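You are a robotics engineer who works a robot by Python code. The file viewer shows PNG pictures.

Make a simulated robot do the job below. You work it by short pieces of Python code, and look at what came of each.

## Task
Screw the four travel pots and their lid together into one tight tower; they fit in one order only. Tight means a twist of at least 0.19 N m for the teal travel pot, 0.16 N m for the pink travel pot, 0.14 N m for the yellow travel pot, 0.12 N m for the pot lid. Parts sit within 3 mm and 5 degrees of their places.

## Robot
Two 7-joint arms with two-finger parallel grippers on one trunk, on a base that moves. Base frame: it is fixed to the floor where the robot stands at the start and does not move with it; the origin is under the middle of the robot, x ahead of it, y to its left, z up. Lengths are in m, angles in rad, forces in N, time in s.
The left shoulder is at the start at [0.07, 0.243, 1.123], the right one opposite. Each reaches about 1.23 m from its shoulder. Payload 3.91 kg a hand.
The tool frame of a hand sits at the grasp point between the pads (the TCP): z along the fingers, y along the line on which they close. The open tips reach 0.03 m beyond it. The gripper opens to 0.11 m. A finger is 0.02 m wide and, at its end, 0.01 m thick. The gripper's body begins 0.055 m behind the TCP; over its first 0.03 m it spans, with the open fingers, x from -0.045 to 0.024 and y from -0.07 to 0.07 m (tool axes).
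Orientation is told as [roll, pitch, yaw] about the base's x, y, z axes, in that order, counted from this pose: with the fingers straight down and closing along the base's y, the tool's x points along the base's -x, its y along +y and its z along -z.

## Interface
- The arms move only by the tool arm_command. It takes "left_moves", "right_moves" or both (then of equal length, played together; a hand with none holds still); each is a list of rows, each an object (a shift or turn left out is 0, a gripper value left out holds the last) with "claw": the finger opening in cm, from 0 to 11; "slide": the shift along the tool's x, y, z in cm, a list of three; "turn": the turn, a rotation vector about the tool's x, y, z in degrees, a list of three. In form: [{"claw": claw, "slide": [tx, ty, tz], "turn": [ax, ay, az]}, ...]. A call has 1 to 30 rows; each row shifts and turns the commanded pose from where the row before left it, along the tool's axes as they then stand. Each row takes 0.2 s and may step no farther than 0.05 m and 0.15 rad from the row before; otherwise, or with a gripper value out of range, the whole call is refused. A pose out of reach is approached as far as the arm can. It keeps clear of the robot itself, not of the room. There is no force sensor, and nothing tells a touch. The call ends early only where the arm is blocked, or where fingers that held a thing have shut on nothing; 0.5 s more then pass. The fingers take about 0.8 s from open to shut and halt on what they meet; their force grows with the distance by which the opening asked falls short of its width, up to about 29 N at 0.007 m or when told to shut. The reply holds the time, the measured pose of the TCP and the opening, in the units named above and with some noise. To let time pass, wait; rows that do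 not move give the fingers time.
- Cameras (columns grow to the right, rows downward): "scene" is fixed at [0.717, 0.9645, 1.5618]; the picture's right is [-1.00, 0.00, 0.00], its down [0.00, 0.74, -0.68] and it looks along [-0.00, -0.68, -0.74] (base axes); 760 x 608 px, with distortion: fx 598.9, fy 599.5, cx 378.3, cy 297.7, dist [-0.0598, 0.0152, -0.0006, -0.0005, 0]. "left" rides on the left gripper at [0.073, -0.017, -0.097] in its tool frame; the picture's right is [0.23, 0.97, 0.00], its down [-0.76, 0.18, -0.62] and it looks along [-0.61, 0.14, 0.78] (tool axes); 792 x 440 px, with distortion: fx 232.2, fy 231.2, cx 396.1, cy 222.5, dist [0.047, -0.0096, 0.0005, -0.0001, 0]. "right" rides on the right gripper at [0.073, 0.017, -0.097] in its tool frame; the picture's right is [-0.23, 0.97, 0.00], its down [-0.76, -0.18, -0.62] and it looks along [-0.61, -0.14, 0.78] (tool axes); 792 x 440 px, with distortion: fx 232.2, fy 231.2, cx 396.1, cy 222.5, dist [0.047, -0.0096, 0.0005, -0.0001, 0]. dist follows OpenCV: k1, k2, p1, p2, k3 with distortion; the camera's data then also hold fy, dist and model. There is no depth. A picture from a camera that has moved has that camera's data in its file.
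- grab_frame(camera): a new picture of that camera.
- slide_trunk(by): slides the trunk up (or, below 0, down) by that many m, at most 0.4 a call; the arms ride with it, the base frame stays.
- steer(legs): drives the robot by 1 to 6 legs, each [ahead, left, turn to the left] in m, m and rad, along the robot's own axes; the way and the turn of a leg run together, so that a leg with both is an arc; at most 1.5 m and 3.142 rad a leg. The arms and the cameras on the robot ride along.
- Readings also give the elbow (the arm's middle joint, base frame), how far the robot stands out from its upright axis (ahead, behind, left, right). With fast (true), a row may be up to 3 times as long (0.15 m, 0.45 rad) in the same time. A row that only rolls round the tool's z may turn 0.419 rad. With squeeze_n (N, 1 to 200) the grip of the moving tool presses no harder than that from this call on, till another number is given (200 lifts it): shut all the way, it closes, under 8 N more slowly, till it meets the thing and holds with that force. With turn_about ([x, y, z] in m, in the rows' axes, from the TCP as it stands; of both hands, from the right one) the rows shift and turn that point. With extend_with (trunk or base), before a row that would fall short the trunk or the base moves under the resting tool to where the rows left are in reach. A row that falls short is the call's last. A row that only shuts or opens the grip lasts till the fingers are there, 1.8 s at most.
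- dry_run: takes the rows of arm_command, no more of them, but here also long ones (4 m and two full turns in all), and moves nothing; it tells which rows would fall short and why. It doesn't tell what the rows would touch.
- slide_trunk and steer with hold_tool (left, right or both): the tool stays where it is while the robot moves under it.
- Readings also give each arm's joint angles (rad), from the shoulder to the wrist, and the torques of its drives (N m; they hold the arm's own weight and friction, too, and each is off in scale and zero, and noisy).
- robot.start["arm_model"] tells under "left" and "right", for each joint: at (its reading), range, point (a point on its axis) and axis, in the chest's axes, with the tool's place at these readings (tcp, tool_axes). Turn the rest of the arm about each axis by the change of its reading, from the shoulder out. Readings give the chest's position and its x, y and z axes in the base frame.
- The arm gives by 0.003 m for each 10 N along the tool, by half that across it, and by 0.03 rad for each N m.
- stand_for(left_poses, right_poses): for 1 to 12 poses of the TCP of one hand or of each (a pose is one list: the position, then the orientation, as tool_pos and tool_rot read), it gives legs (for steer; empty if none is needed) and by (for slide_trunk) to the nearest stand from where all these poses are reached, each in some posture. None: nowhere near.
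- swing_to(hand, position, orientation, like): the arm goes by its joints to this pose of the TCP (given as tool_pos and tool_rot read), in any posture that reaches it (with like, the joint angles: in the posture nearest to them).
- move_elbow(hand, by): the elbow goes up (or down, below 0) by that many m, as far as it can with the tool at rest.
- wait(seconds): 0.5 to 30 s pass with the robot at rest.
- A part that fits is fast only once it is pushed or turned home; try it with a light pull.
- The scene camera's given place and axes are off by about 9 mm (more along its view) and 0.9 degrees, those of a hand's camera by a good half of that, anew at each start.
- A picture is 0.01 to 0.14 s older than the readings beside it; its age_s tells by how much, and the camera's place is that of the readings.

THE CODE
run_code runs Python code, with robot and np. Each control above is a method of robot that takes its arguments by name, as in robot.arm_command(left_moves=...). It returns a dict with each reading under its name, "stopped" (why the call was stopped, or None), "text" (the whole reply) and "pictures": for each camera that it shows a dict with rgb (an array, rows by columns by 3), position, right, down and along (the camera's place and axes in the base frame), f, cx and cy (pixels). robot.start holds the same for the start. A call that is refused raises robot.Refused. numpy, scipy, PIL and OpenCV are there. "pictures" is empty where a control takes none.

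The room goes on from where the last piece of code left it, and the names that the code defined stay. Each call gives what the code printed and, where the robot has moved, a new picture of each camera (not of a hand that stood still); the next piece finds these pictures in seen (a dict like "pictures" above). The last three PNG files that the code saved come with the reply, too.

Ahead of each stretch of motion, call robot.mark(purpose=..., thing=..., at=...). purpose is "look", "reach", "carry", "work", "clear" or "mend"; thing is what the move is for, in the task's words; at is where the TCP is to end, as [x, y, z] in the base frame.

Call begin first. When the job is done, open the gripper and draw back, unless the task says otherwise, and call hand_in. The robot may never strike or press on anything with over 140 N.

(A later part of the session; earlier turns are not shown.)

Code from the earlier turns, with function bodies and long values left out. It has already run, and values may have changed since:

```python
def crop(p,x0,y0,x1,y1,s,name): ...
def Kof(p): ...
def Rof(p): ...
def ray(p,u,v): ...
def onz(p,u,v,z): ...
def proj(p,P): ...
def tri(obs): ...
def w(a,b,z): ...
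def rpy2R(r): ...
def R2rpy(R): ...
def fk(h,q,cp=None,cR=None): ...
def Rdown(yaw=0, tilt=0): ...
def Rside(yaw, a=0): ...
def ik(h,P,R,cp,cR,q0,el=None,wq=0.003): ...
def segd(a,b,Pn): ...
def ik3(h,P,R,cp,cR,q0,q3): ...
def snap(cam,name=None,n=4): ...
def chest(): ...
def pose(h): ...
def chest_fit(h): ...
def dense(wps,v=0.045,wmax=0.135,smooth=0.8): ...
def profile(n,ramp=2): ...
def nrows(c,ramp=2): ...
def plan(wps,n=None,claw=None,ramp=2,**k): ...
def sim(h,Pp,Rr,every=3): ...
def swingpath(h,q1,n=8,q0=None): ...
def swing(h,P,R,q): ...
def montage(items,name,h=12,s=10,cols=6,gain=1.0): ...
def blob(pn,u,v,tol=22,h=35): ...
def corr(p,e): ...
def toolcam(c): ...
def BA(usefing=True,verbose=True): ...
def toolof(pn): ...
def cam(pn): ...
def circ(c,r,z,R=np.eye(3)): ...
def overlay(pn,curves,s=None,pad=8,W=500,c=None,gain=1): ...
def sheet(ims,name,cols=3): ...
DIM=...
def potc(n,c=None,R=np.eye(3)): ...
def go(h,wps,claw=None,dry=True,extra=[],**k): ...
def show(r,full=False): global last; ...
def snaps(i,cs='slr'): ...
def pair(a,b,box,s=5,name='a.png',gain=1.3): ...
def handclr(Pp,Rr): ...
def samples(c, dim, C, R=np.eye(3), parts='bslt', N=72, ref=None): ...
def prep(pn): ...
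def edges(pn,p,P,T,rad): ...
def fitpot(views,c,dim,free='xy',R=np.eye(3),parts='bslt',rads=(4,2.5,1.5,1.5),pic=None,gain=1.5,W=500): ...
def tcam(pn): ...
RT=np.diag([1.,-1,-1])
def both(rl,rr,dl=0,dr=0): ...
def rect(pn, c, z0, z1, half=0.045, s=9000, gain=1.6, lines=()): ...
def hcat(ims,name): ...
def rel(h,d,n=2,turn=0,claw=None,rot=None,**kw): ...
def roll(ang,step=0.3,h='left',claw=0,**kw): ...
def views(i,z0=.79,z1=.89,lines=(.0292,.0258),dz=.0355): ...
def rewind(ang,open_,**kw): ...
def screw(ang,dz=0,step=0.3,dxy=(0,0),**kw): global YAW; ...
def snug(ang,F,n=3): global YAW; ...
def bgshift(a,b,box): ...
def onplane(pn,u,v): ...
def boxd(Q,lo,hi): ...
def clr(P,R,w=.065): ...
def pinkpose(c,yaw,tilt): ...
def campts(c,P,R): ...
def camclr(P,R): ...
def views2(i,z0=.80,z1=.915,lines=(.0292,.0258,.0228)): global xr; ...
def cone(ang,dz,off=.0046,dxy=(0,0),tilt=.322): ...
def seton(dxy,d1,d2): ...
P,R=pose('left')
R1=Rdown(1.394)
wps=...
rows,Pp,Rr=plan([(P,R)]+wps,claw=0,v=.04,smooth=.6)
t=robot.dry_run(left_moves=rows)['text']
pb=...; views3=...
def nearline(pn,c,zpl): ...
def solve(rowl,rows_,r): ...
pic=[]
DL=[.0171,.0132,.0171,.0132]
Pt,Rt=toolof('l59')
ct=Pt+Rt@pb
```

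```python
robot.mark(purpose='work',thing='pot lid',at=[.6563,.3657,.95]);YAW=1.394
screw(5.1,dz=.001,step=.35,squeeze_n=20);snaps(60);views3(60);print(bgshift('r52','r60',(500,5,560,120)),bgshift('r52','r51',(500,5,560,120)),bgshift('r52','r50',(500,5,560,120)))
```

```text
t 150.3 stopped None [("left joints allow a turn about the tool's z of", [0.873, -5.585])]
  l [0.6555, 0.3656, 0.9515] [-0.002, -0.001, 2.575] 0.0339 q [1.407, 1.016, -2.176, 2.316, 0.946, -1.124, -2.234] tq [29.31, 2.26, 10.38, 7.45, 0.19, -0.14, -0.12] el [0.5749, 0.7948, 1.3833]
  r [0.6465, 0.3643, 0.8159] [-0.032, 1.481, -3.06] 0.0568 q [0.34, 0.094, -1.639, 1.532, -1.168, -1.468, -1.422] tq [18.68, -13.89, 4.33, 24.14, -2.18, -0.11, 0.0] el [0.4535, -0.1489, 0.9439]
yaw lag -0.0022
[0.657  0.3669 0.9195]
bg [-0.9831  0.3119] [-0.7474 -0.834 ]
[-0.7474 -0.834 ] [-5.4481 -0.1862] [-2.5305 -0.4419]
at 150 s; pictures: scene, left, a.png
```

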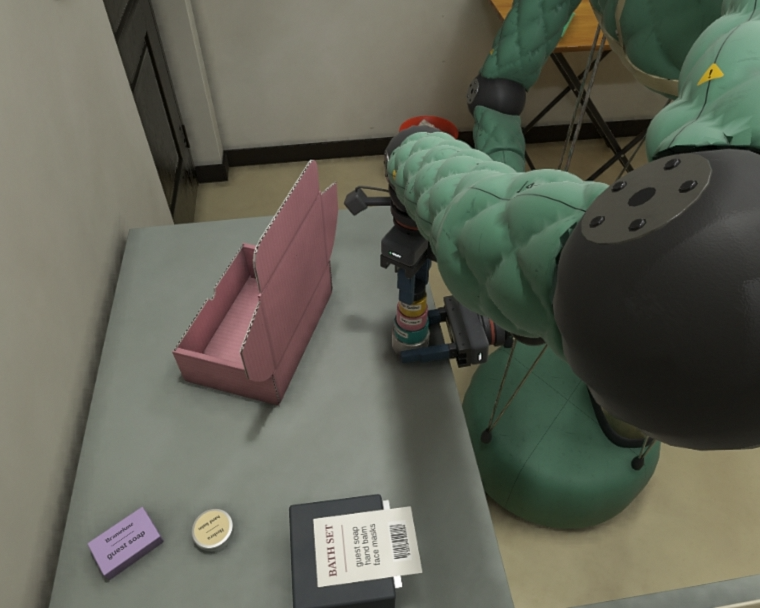

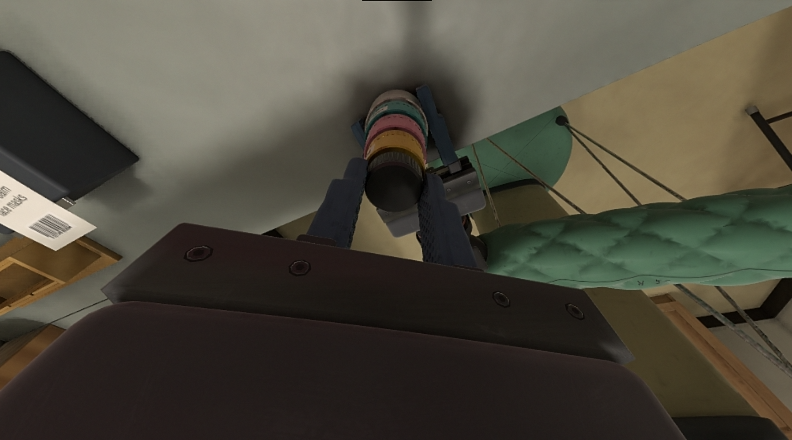

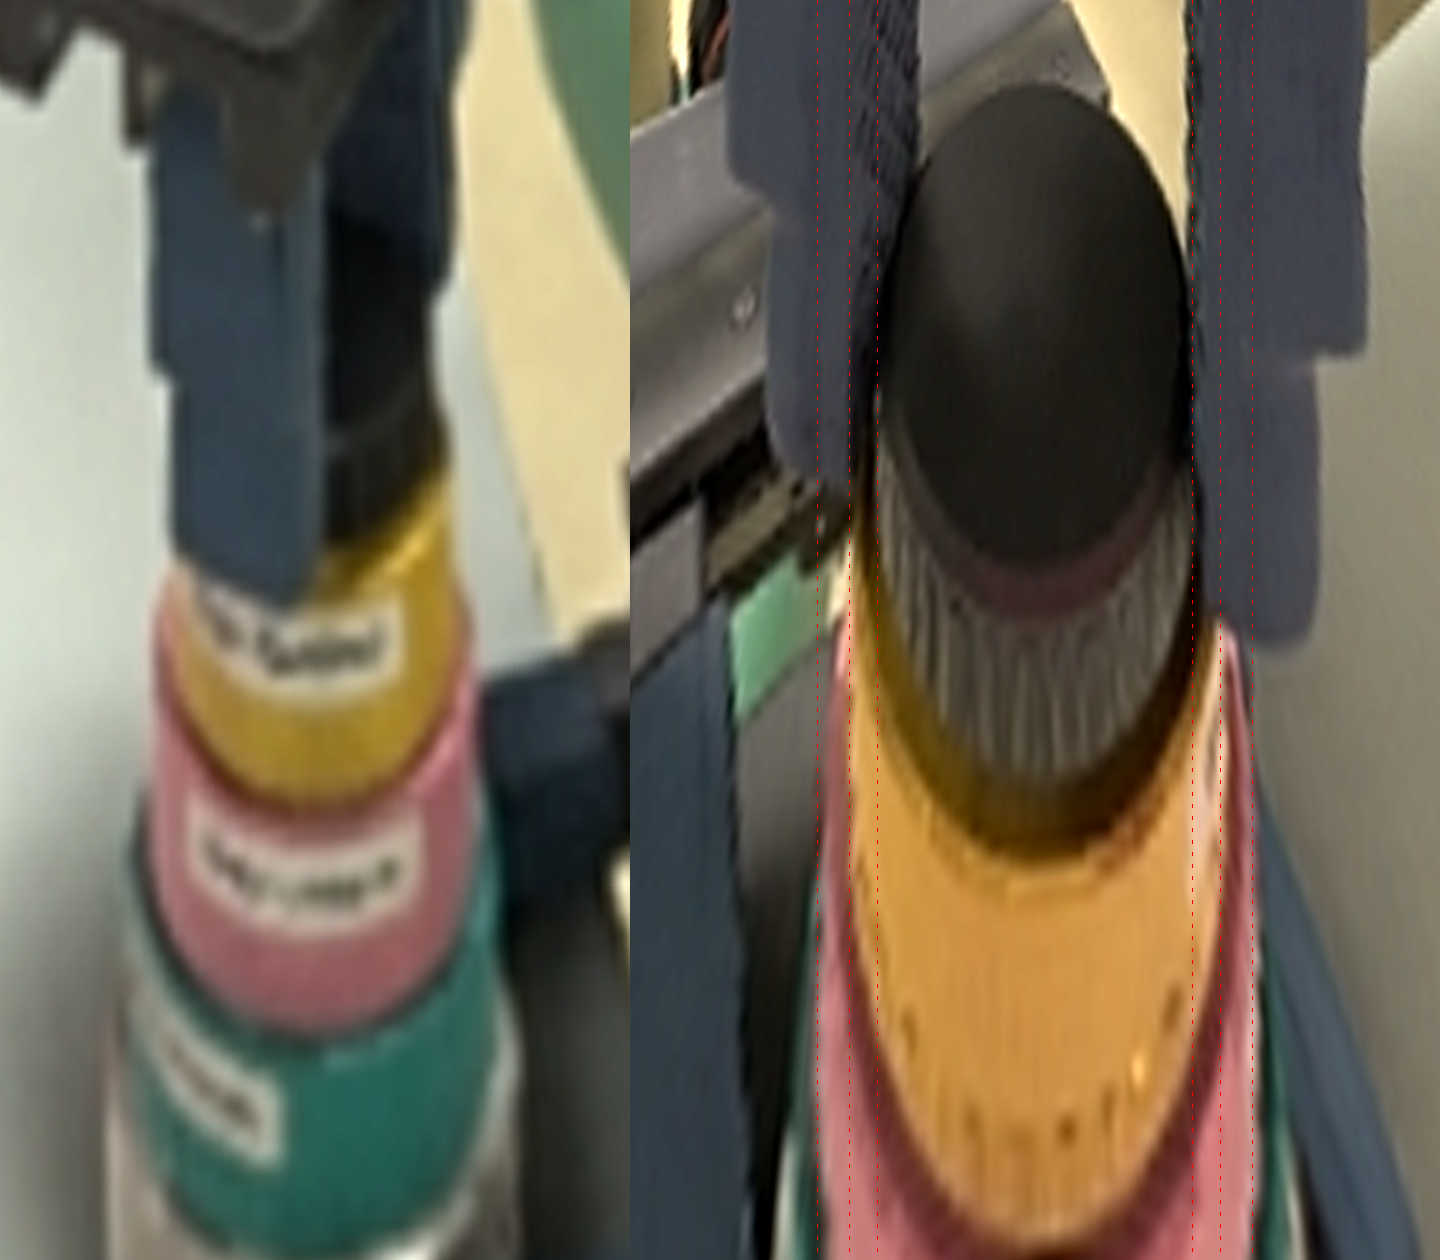

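```python
ang=4.8;m=int(np.ceil((ang-.28)/.41))
rows=[{'claw':4.7},{'turn':[0,0,-float(np.degrees(.14))],'slide':[0,0,-.13]}]+[{'turn':[0,0,-float(np.degrees((ang-.28)/m))]}]*m+[{'turn':[0,0,-float(np.degrees(.14))]}]
show(robot.arm_command(left_moves=rows));YAW+=ang;print(YAW);snaps(61);views3(61)
for k in('l56','l59','l61'):fitpot([tcam(k)],[0,0,.0328],DL,'xyz',R=RT,parts='bsl');fitpot([tcam(k)],[0,0,.0328],DL,'xy',R=RT,parts='bsl')
```

```text
t 154.0 stopped None [("left joints allow a turn about the tool's z of", [5.76, -0.698])]
  l [0.6558, 0.366, 0.9518] [0.0, -0.002, 1.096] 0.0478 q [0.784, 1.098, -1.459, 2.314, 0.894, -1.389, 2.358] tq [23.14, 17.36, 11.59, 9.61, 0.11, -0.42, -0.02] el [0.4746, 0.8153, 1.2631]
  r [0.6464, 0.3645, 0.816] [-0.005, 1.486, -3.035] 0.0568 q [0.34, 0.094, -1.641, 1.531, -1.168, -1.468, -1.424] tq [18.74, -13.13, 3.8, 22.62, -1.55, -0.3, 0.15] el [0.4528, -0.1498, 0.9431]
1.0940000000000003
[0.657  0.3668 0.9203]
bg [-0.4129 -0.0058] [-0.1218 -0.1823]
['l56'] c [-0.0001 -0.0002  0.0347] dim [0.0171 0.0132 0.0171 0.0132] tilt [0. 0.] med 0.24 117
['l56'] c [ 0.0008 -0.0004  0.0328] dim [0.0171 0.0132 0.0171 0.0132] tilt [0. 0.] med 0.38 112
['l59'] c [-0.0002  0.      0.0338] dim [0.0171 0.0132 0.0171 0.0132] tilt [0. 0.] med 0.2 93
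['l59'] c [ 0.0002 -0.      0.0328] dim [0.0171 0.0132 0.0171 0.0132] tilt [0. 0.] med 0.25 93
['l61'] c [-0.0003  0.0001  0.0343] dim [0.0171 0.0132 0.0171 0.0132] tilt [0. 0.] med 0.23 117
['l61'] c [ 0.0004 -0.0002  0.0328] dim [0.0171 0.0132 0.0171 0.0132] tilt [0. 0.] med 0.46 114
at 154 s; pictures: scene, left, a.png
```

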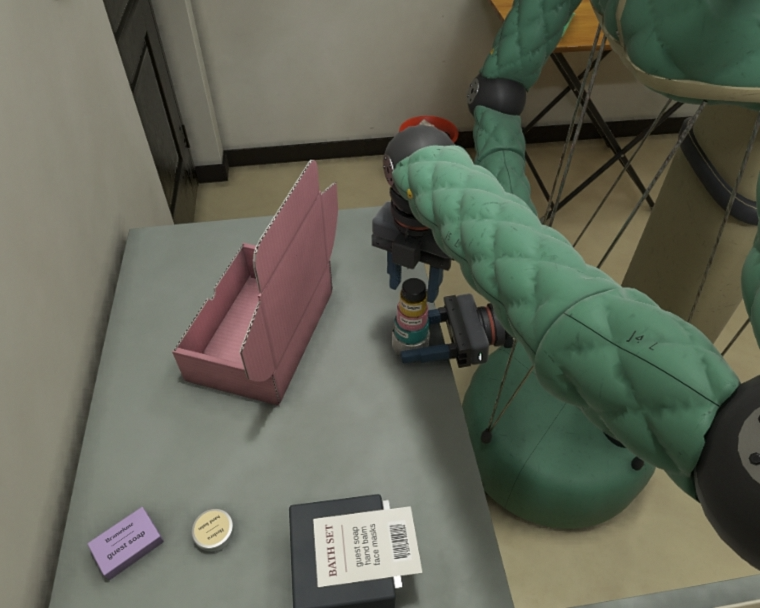

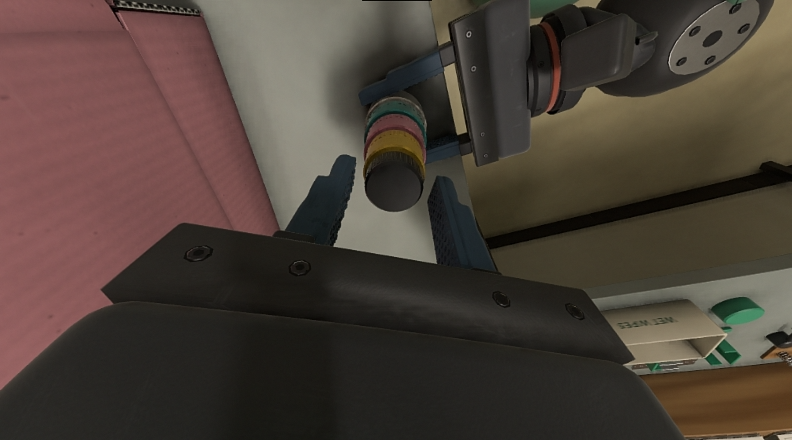

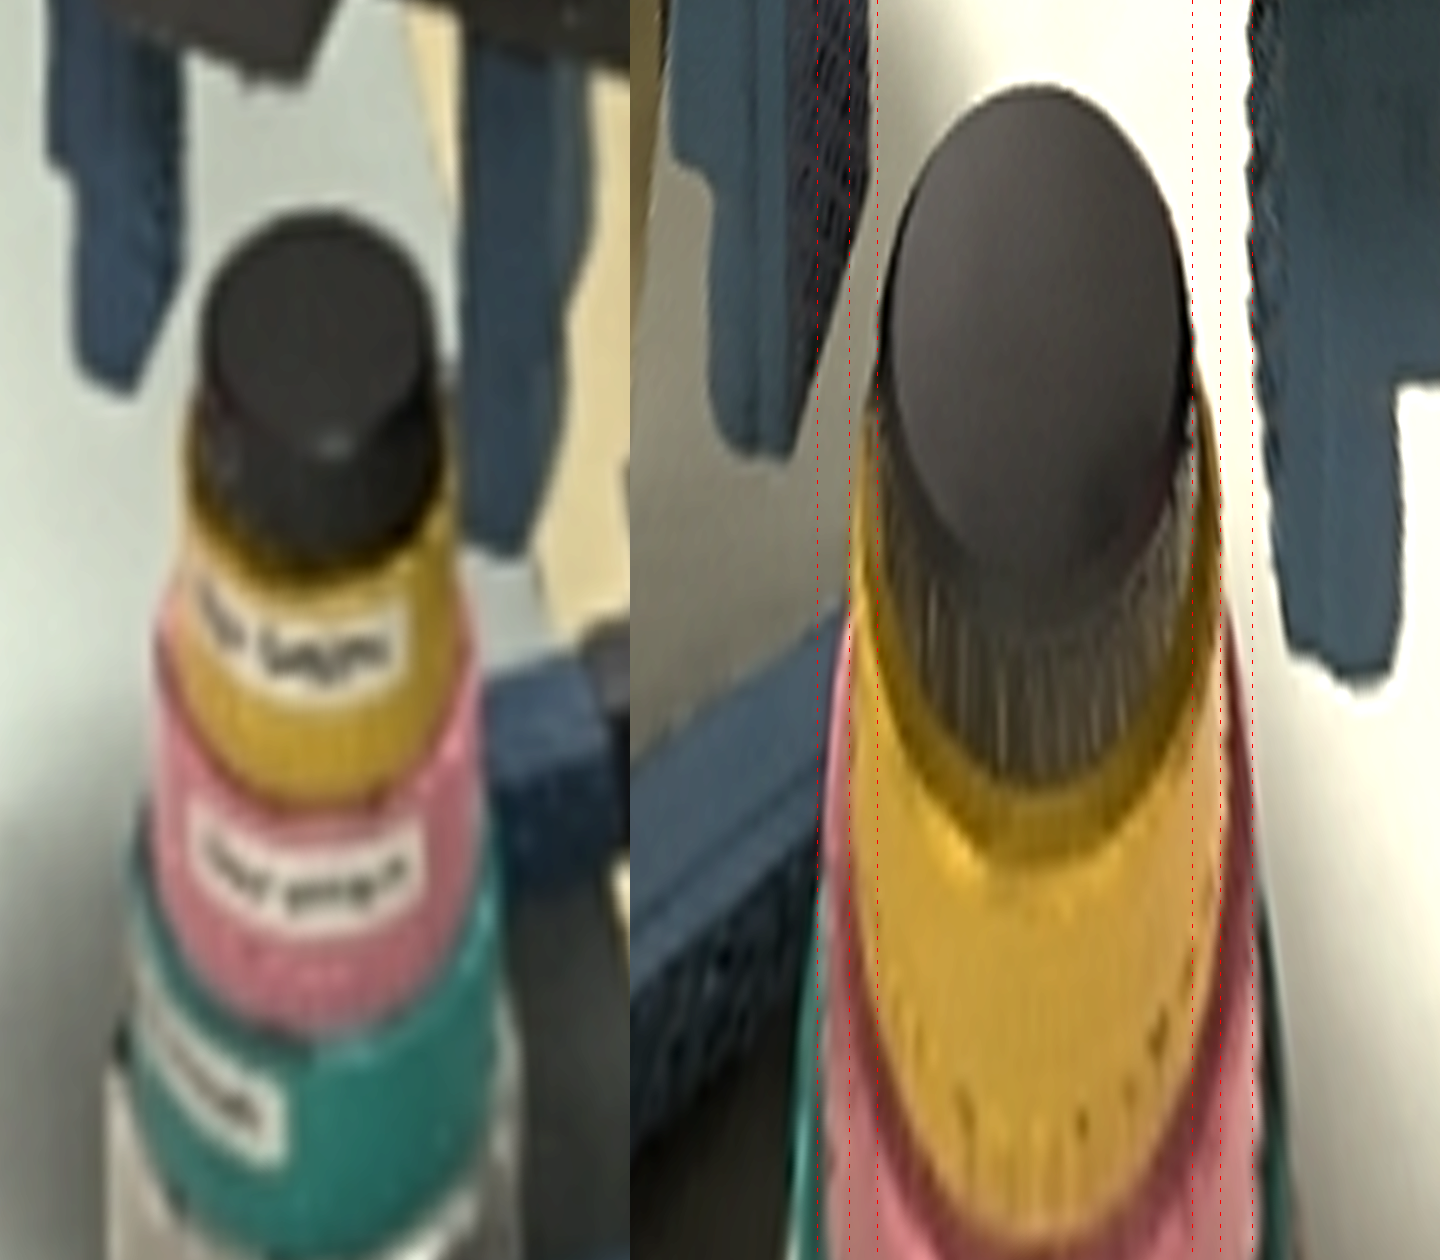

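```python
show(robot.arm_command(left_moves=[{'claw':0}],squeeze_n=21));snaps(62,'lr')
d=lambda a:float(np.degrees(a))
rows=[{'claw':0,'turn':[0,0,d(.13)],'slide':[0,0,.1]}]+[{'turn':[0,0,d(.32)]}]*12+[{'turn':[0,0,d(.14)],'slide':[0,0,.08]}]+[{'turn':[0,0,d(a)]} for a in(.14,.14,.11,.08,.06)]
tot=np.radians(sum(r['turn'][2] for r in rows));show(robot.arm_command(left_moves=rows));YAW-=tot;print(tot,'lag',(last['left_tool_rot'][2]-YAW+np.pi)%(2*np.pi)-np.pi)
snaps(63);views3(63);print(bgshift('r62','r63',(500,5,560,120)))
pair('r62','r63',(300,0,470,280),s=4,name='b.png',gain=1.8)
```

```text
t 154.9 stopped None [("left joints allow a turn about the tool's z of", [5.76, -0.698])]
  l [0.6557, 0.3662, 0.9523] [0.0, 0.001, 1.089] 0.0334 q [0.785, 1.098, -1.459, 2.314, 0.899, -1.386, 2.351] tq [22.88, 16.66, 11.52, 9.58, 0.21, -0.56, -0.07] el [0.4746, 0.8153, 1.2631]
  r [0.6464, 0.3645, 0.8159] [-0.006, 1.483, -3.032] 0.0568 q [0.34, 0.094, -1.639, 1.531, -1.168, -1.466, -1.424] tq [19.17, -14.8, 4.9, 23.49, -1.91, -0.27, 0.09] el [0.4528, -0.1498, 0.9431]
t 159.3 stopped None [("left joints allow a turn about the tool's z of", [1.047, -5.411])]
  l [0.6567, 0.3651, 0.9512] [0.001, -0.002, 2.744] 0.0333 q [1.368, 1.031, -2.131, 2.314, 0.944, -1.14, -2.084] tq [29.16, 3.09, 9.96, 7.92, -0.12, -0.52, -0.35] el [0.5634, 0.7977, 1.3745]
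  r [0.6467, 0.3643, 0.8158] [-0.007, 1.483, -3.042] 0.0568 q [0.339, 0.093, -1.637, 1.531, -1.168, -1.473, -1.426] tq [17.66, -14.66, 4.65, 23.26, -1.83, -0.14, -0.01] el [0.4526, -0.1481, 0.9421]
4.64 lag 0.006814692820412915
[0.6554 0.3665 0.9187]
bg [-2.5506  0.4375] [-1.4556 -0.6003]
[-1.5149 -0.0284]
at 159 s; pictures: scene, left, a.png, b.png
```

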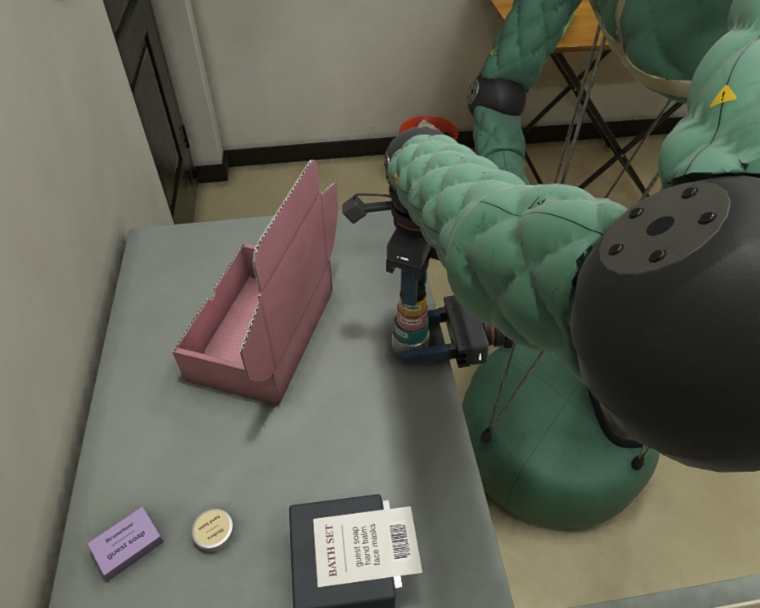

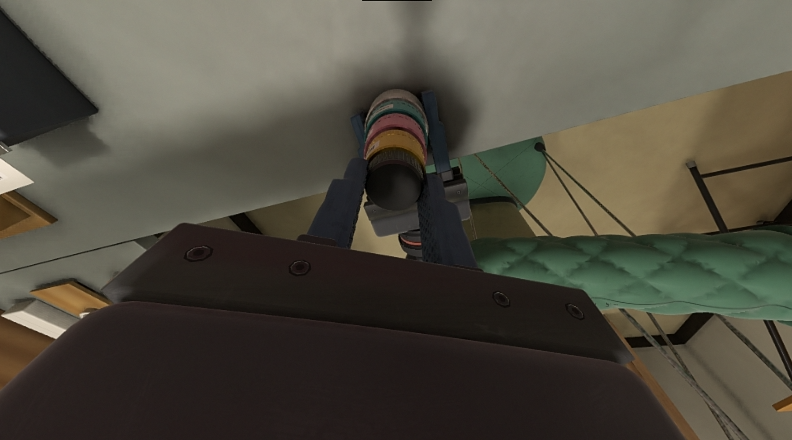

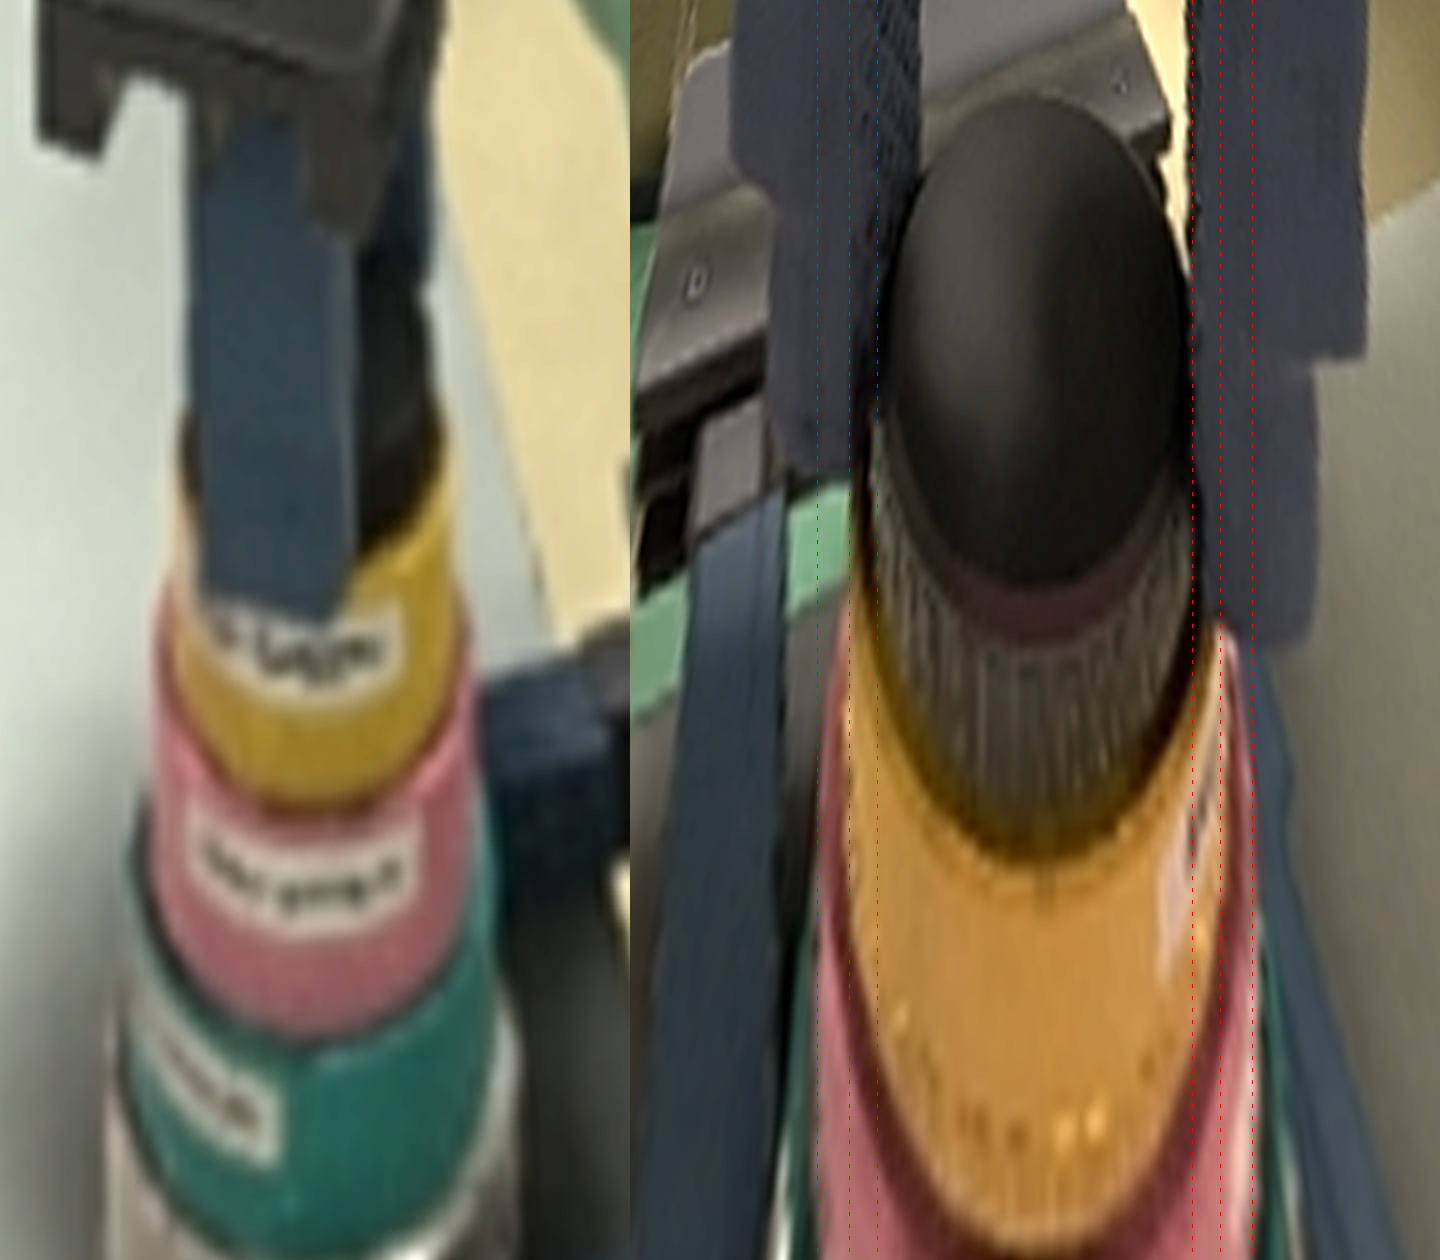

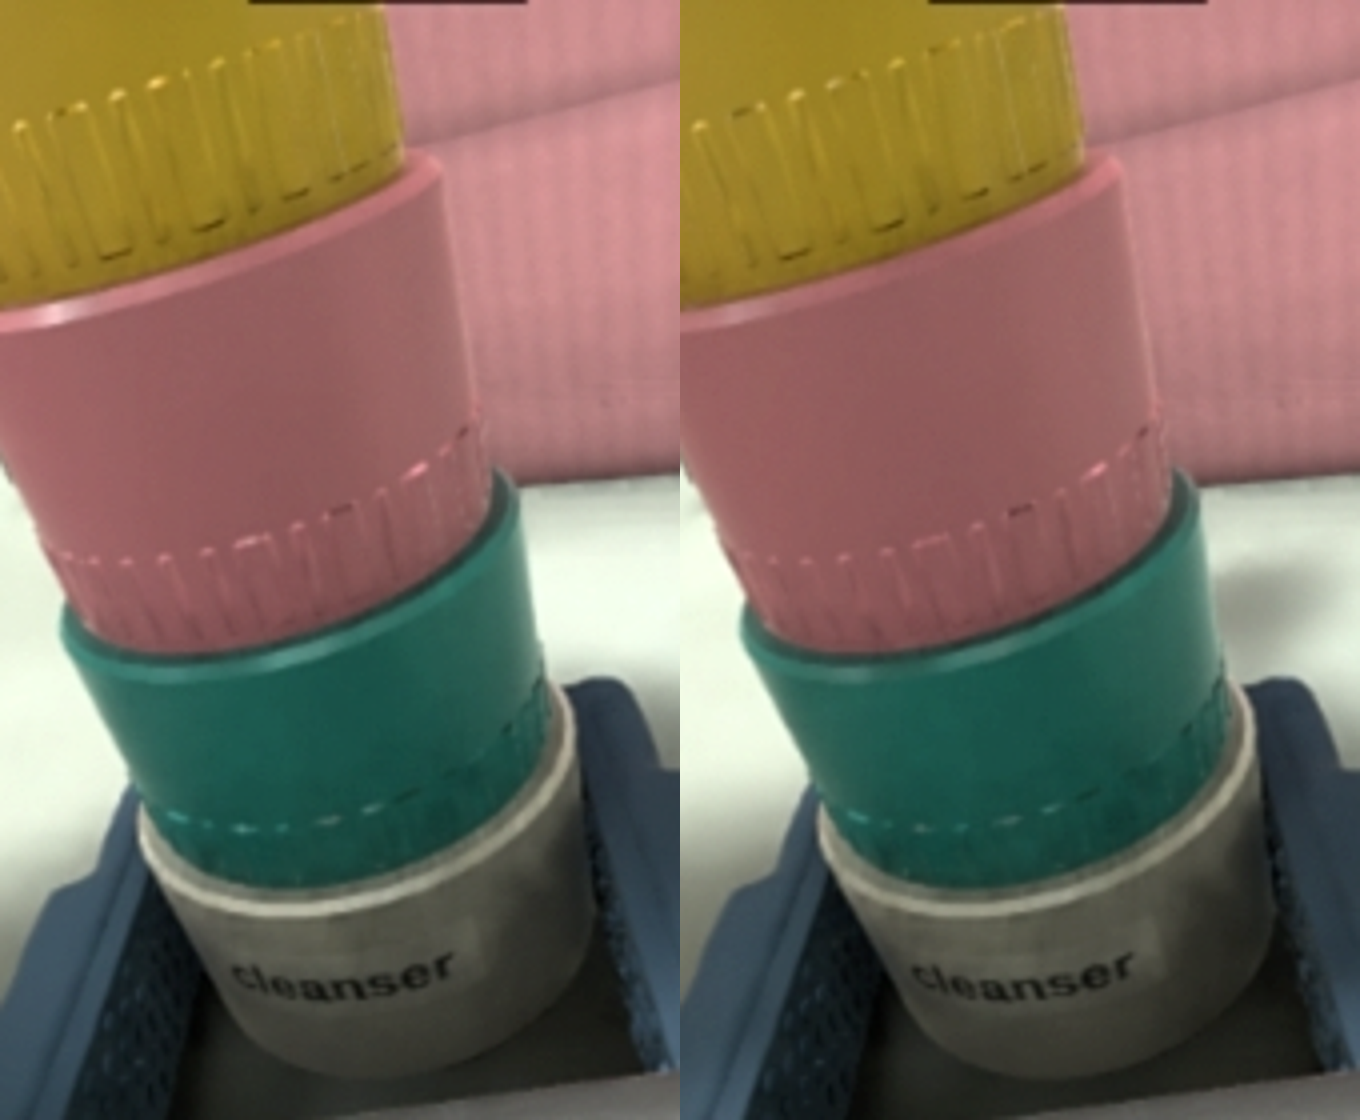

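```python
snug(.2,26,n=3);snaps(64);views3(64);print(bgshift('r62','r64',(500,5,560,120)))
pair('l63','l64',(350,125,440,220),s=8,name='b.png',gain=2.5)
```

```text
t 160.5 stopped None [("left joints allow a turn about the tool's z of", [0.873, -5.585])]
  l [0.6565, 0.3646, 0.9512] [-0.002, 0.002, 2.543] 0.0337 q [1.405, 1.018, -2.176, 2.316, 0.939, -1.121, -2.264] tq [28.46, 1.86, 9.64, 8.31, 0.11, -0.54, -0.32] el [0.5755, 0.7963, 1.384]
  r [0.6462, 0.3643, 0.8159] [-0.013, 1.486, -3.046] 0.0568 q [0.339, 0.093, -1.639, 1.529, -1.171, -1.475, -1.424] tq [18.75, -14.78, 4.13, 22.37, -1.75, 0.11, -0.04] el [0.4509, -0.1448, 0.9418]
yaw lag 0.0058
[0.6567 0.3675 0.918 ]
bg [-2.3486  1.1007] [-2.9629 -0.5421]
[-3.0435  0.0272]
at 160 s; pictures: scene, left, a.png, b.png
```

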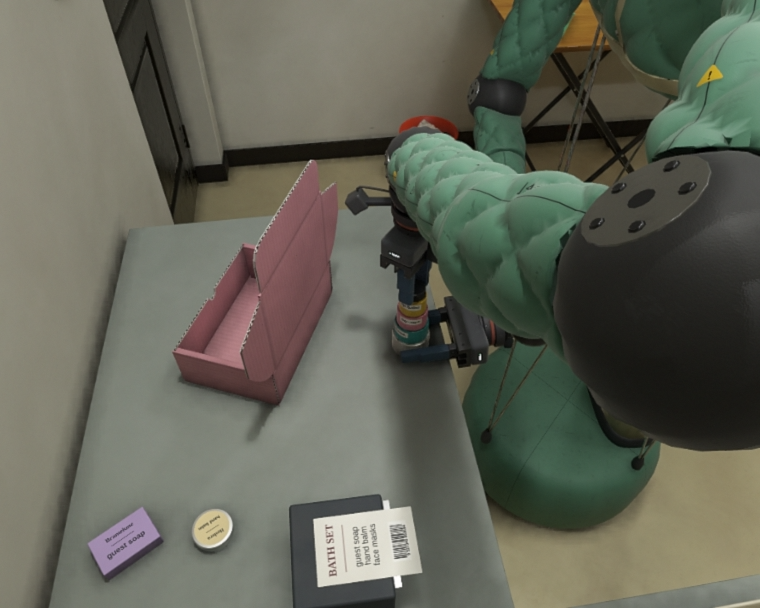

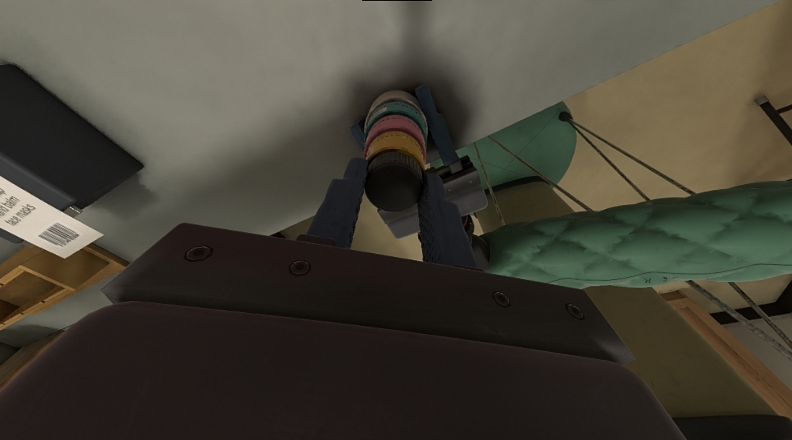

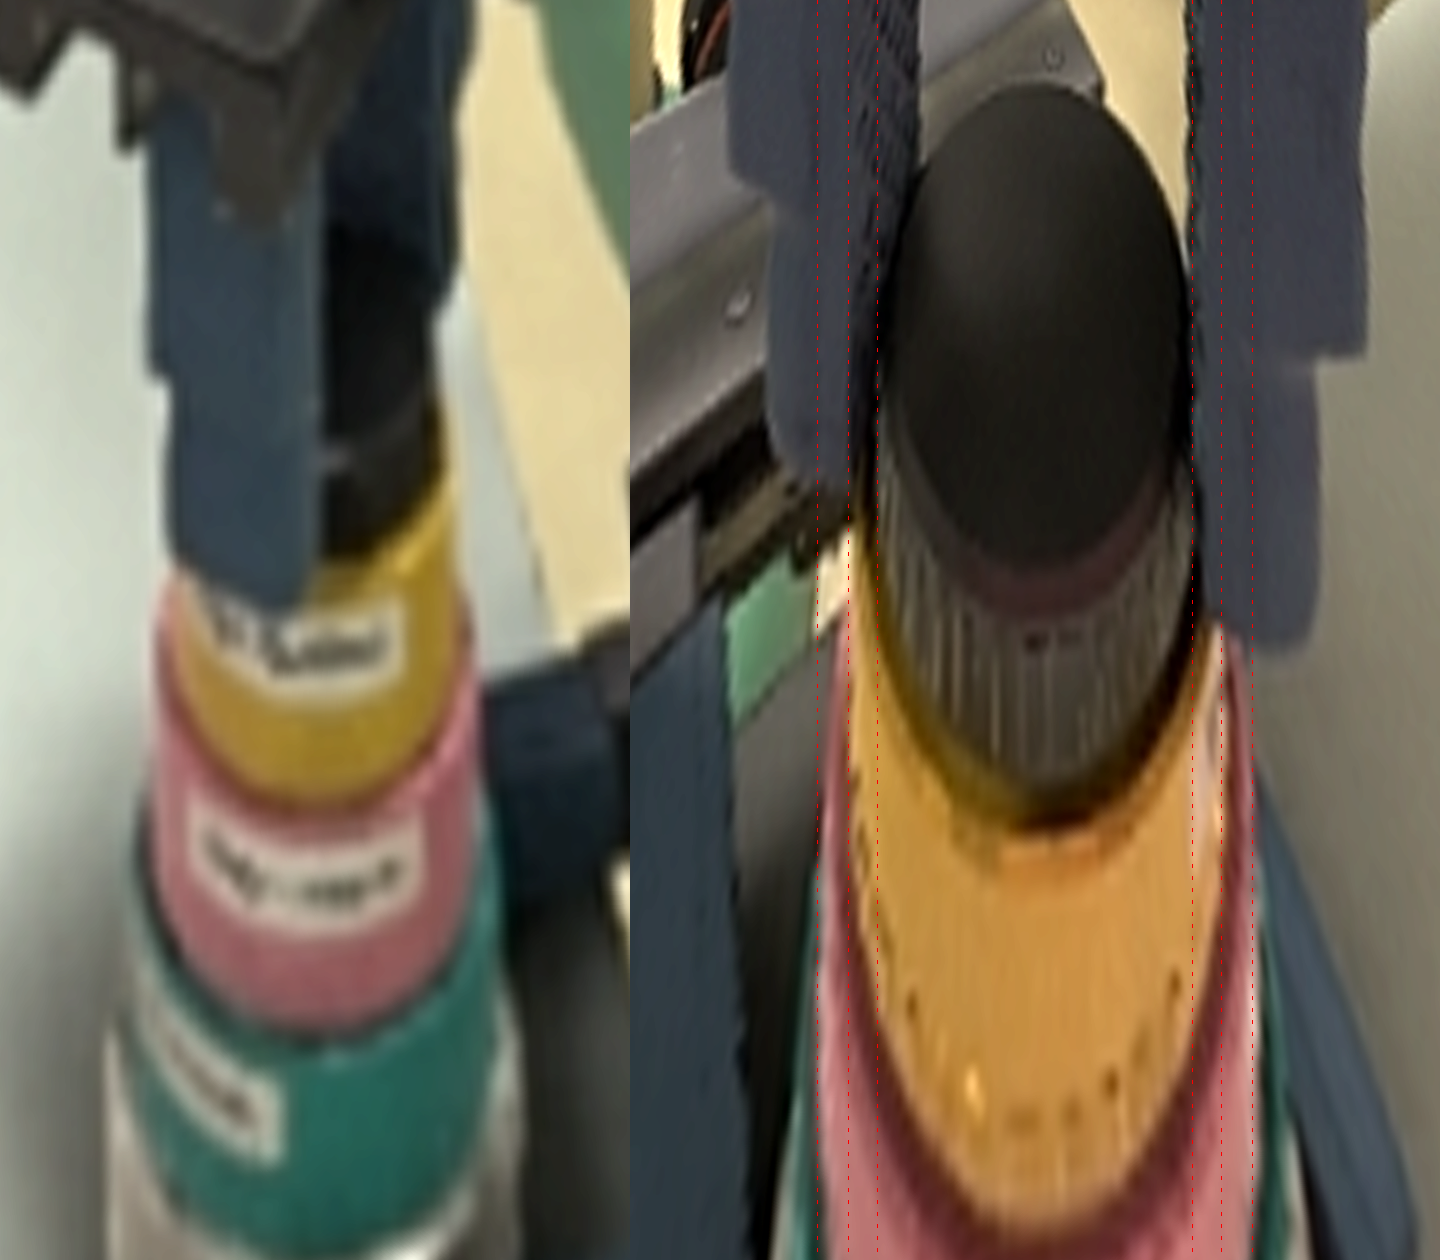

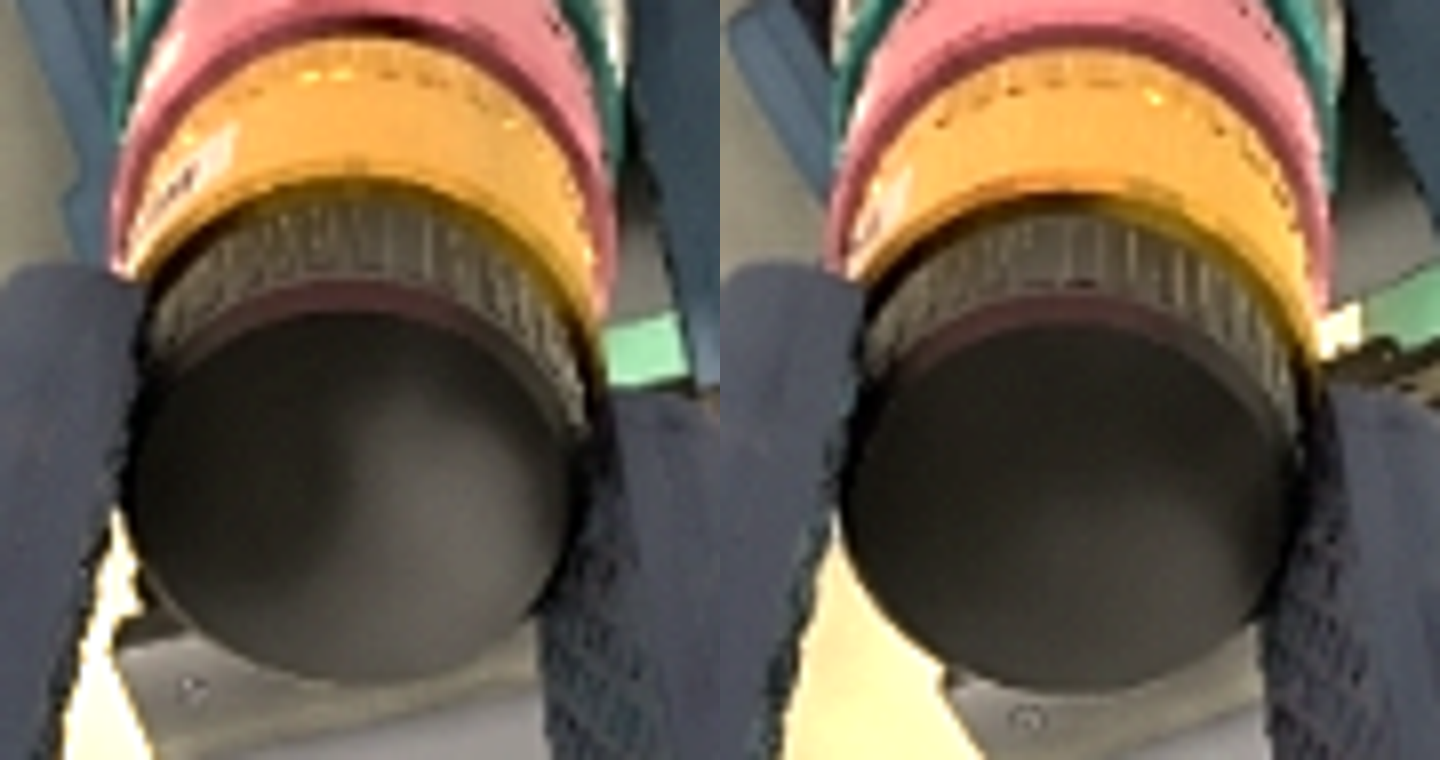

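```python
P,R=pose('left')
robot.mark(purpose='clear',thing='pot lid',at=[.648,.37,1.06])
show(robot.arm_command(left_moves=[{'claw':6.0}],squeeze_n=200));snaps(65,'lr');print(R2rpy(toolof('l64')[1])[2]-R2rpy(toolof('l65')[1])[2],bgshift('r64','r65',(500,5,560,120)),bgshift('r17','r65',(5,95,130,160)))
go('left',[(P+[0,0,.04],R),([.648,.37,1.06],R)],v=.035)
Pr,Rr_=pose('right');T=Pr-.08*Rr_[:,2]+[0,0,.008]
robot.mark(purpose='clear',thing='white travel pot',at=[float(x) for x in T])
show(robot.arm_command(right_moves=[{'claw':9.0}]));snaps(66)
go('right',[(T,Rr_)],v=.025);snaps(67)
xr=fitpot(['r67','s67'],[.658,.366,.798],DIM['white'],'xyz',parts='bl')
hcat([rect('r67',xr,.785,.945,lines=(.0292,.0258,.0228,.0198,.017),s=7000,gain=1.2),rect('s67',xr,.76,.97,s=5333,gain=1.5)],'a.png')
pair('s0','s67',(60,140,520,608),s=2,name='b.png',gain=1.1)
```

```text
t 161.3 stopped None [("left joints allow a turn about the tool's z of", [0.873, -5.585])]
  l [0.6566, 0.3647, 0.9512] [-0.001, 0.002, 2.533] 0.0597 q [1.407, 1.018, -2.178, 2.316, 0.942, -1.119, -2.274] tq [28.73, 2.41, 11.24, 8.29, 0.2, -0.5, -0.11] el [0.573, 0.7927, 1.3818]
  r [0.6465, 0.3645, 0.8161] [-0.005, 1.485, -3.033] 0.0568 q [0.34, 0.094, -1.641, 1.531, -1.169, -1.468, -1.424] tq [17.69, -14.87, 5.1, 22.43, -1.63, -0.45, 0.14] el [0.4515, -0.1529, 0.9443]
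0.009360733216918327 [2.7592 0.5199] [0.7323 0.8829]
t 162.9 stopped None [("left joints allow a turn about the tool's z of", [0.698, -5.411])]
  l [0.6483, 0.3711, 1.0588] [0.001, 0.002, 2.543] 0.0597 q [1.559, 1.114, -2.121, 2.461, 1.107, -1.236, -2.313] tq [26.17, -1.6, 10.85, 6.38, 0.2, -0.62, -0.16] el [0.5411, 0.8249, 1.4354]
  r [0.6466, 0.3644, 0.8159] [-0.006, 1.486, -3.035] 0.0568 q [0.34, 0.094, -1.641, 1.527, -1.169, -1.466, -1.421] tq [17.89, -13.07, 4.4, 21.68, -1.36, -0.31, -0.03] el [0.4495, -0.1501, 0.944]
t 163.7 stopped None [("right joints allow a turn about the tool's z of", [4.363, -2.269])]
  l [0.6482, 0.3712, 1.0586] [0.001, 0.002, 2.543] 0.0597 q [1.559, 1.114, -2.121, 2.461, 1.108, -1.236, -2.313] tq [26.11, -1.56, 10.51, 6.31, 0.12, -0.4, -0.1] el [0.5411, 0.8249, 1.4354]
  r [0.6463, 0.3643, 0.8165] [0.004, 1.486, -3.024] 0.0896 q [0.34, 0.094, -1.641, 1.529, -1.168, -1.466, -1.422] tq [17.87, -12.74, 4.81, 20.76, -1.26, -0.28, -0.01] el [0.4495, -0.1501, 0.944]
t 165.3 stopped None [("right joints allow a turn about the tool's z of", [4.538, -1.745])]
  l [0.6479, 0.3714, 1.0584] [0.001, 0.002, 2.543] 0.0597 q [1.562, 1.115, -2.119, 2.461, 1.112, -1.237, -2.314] tq [26.62, -2.23, 10.88, 5.98, 0.11, -0.46, -0.01] el [0.5388, 0.8262, 1.4334]
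  r [0.5672, 0.3559, 0.8302] [0.003, 1.483, -3.025] 0.0896 q [0.272, 0.117, -1.691, 1.621, -1.232, -1.55, -1.473] tq [13.05, -12.56, 3.22, 21.86, -1.3, -0.21, 0.04] el [0.4164, -0.1618, 0.9316]
['r67', 's67'] c [0.657  0.3659 0.7989] dim [0.0292 0.0315 0.0234 0.0397] tilt [0. 0.] med 0.24 101
at 165 s; pictures: scene, right, left, a.png, b.png
```

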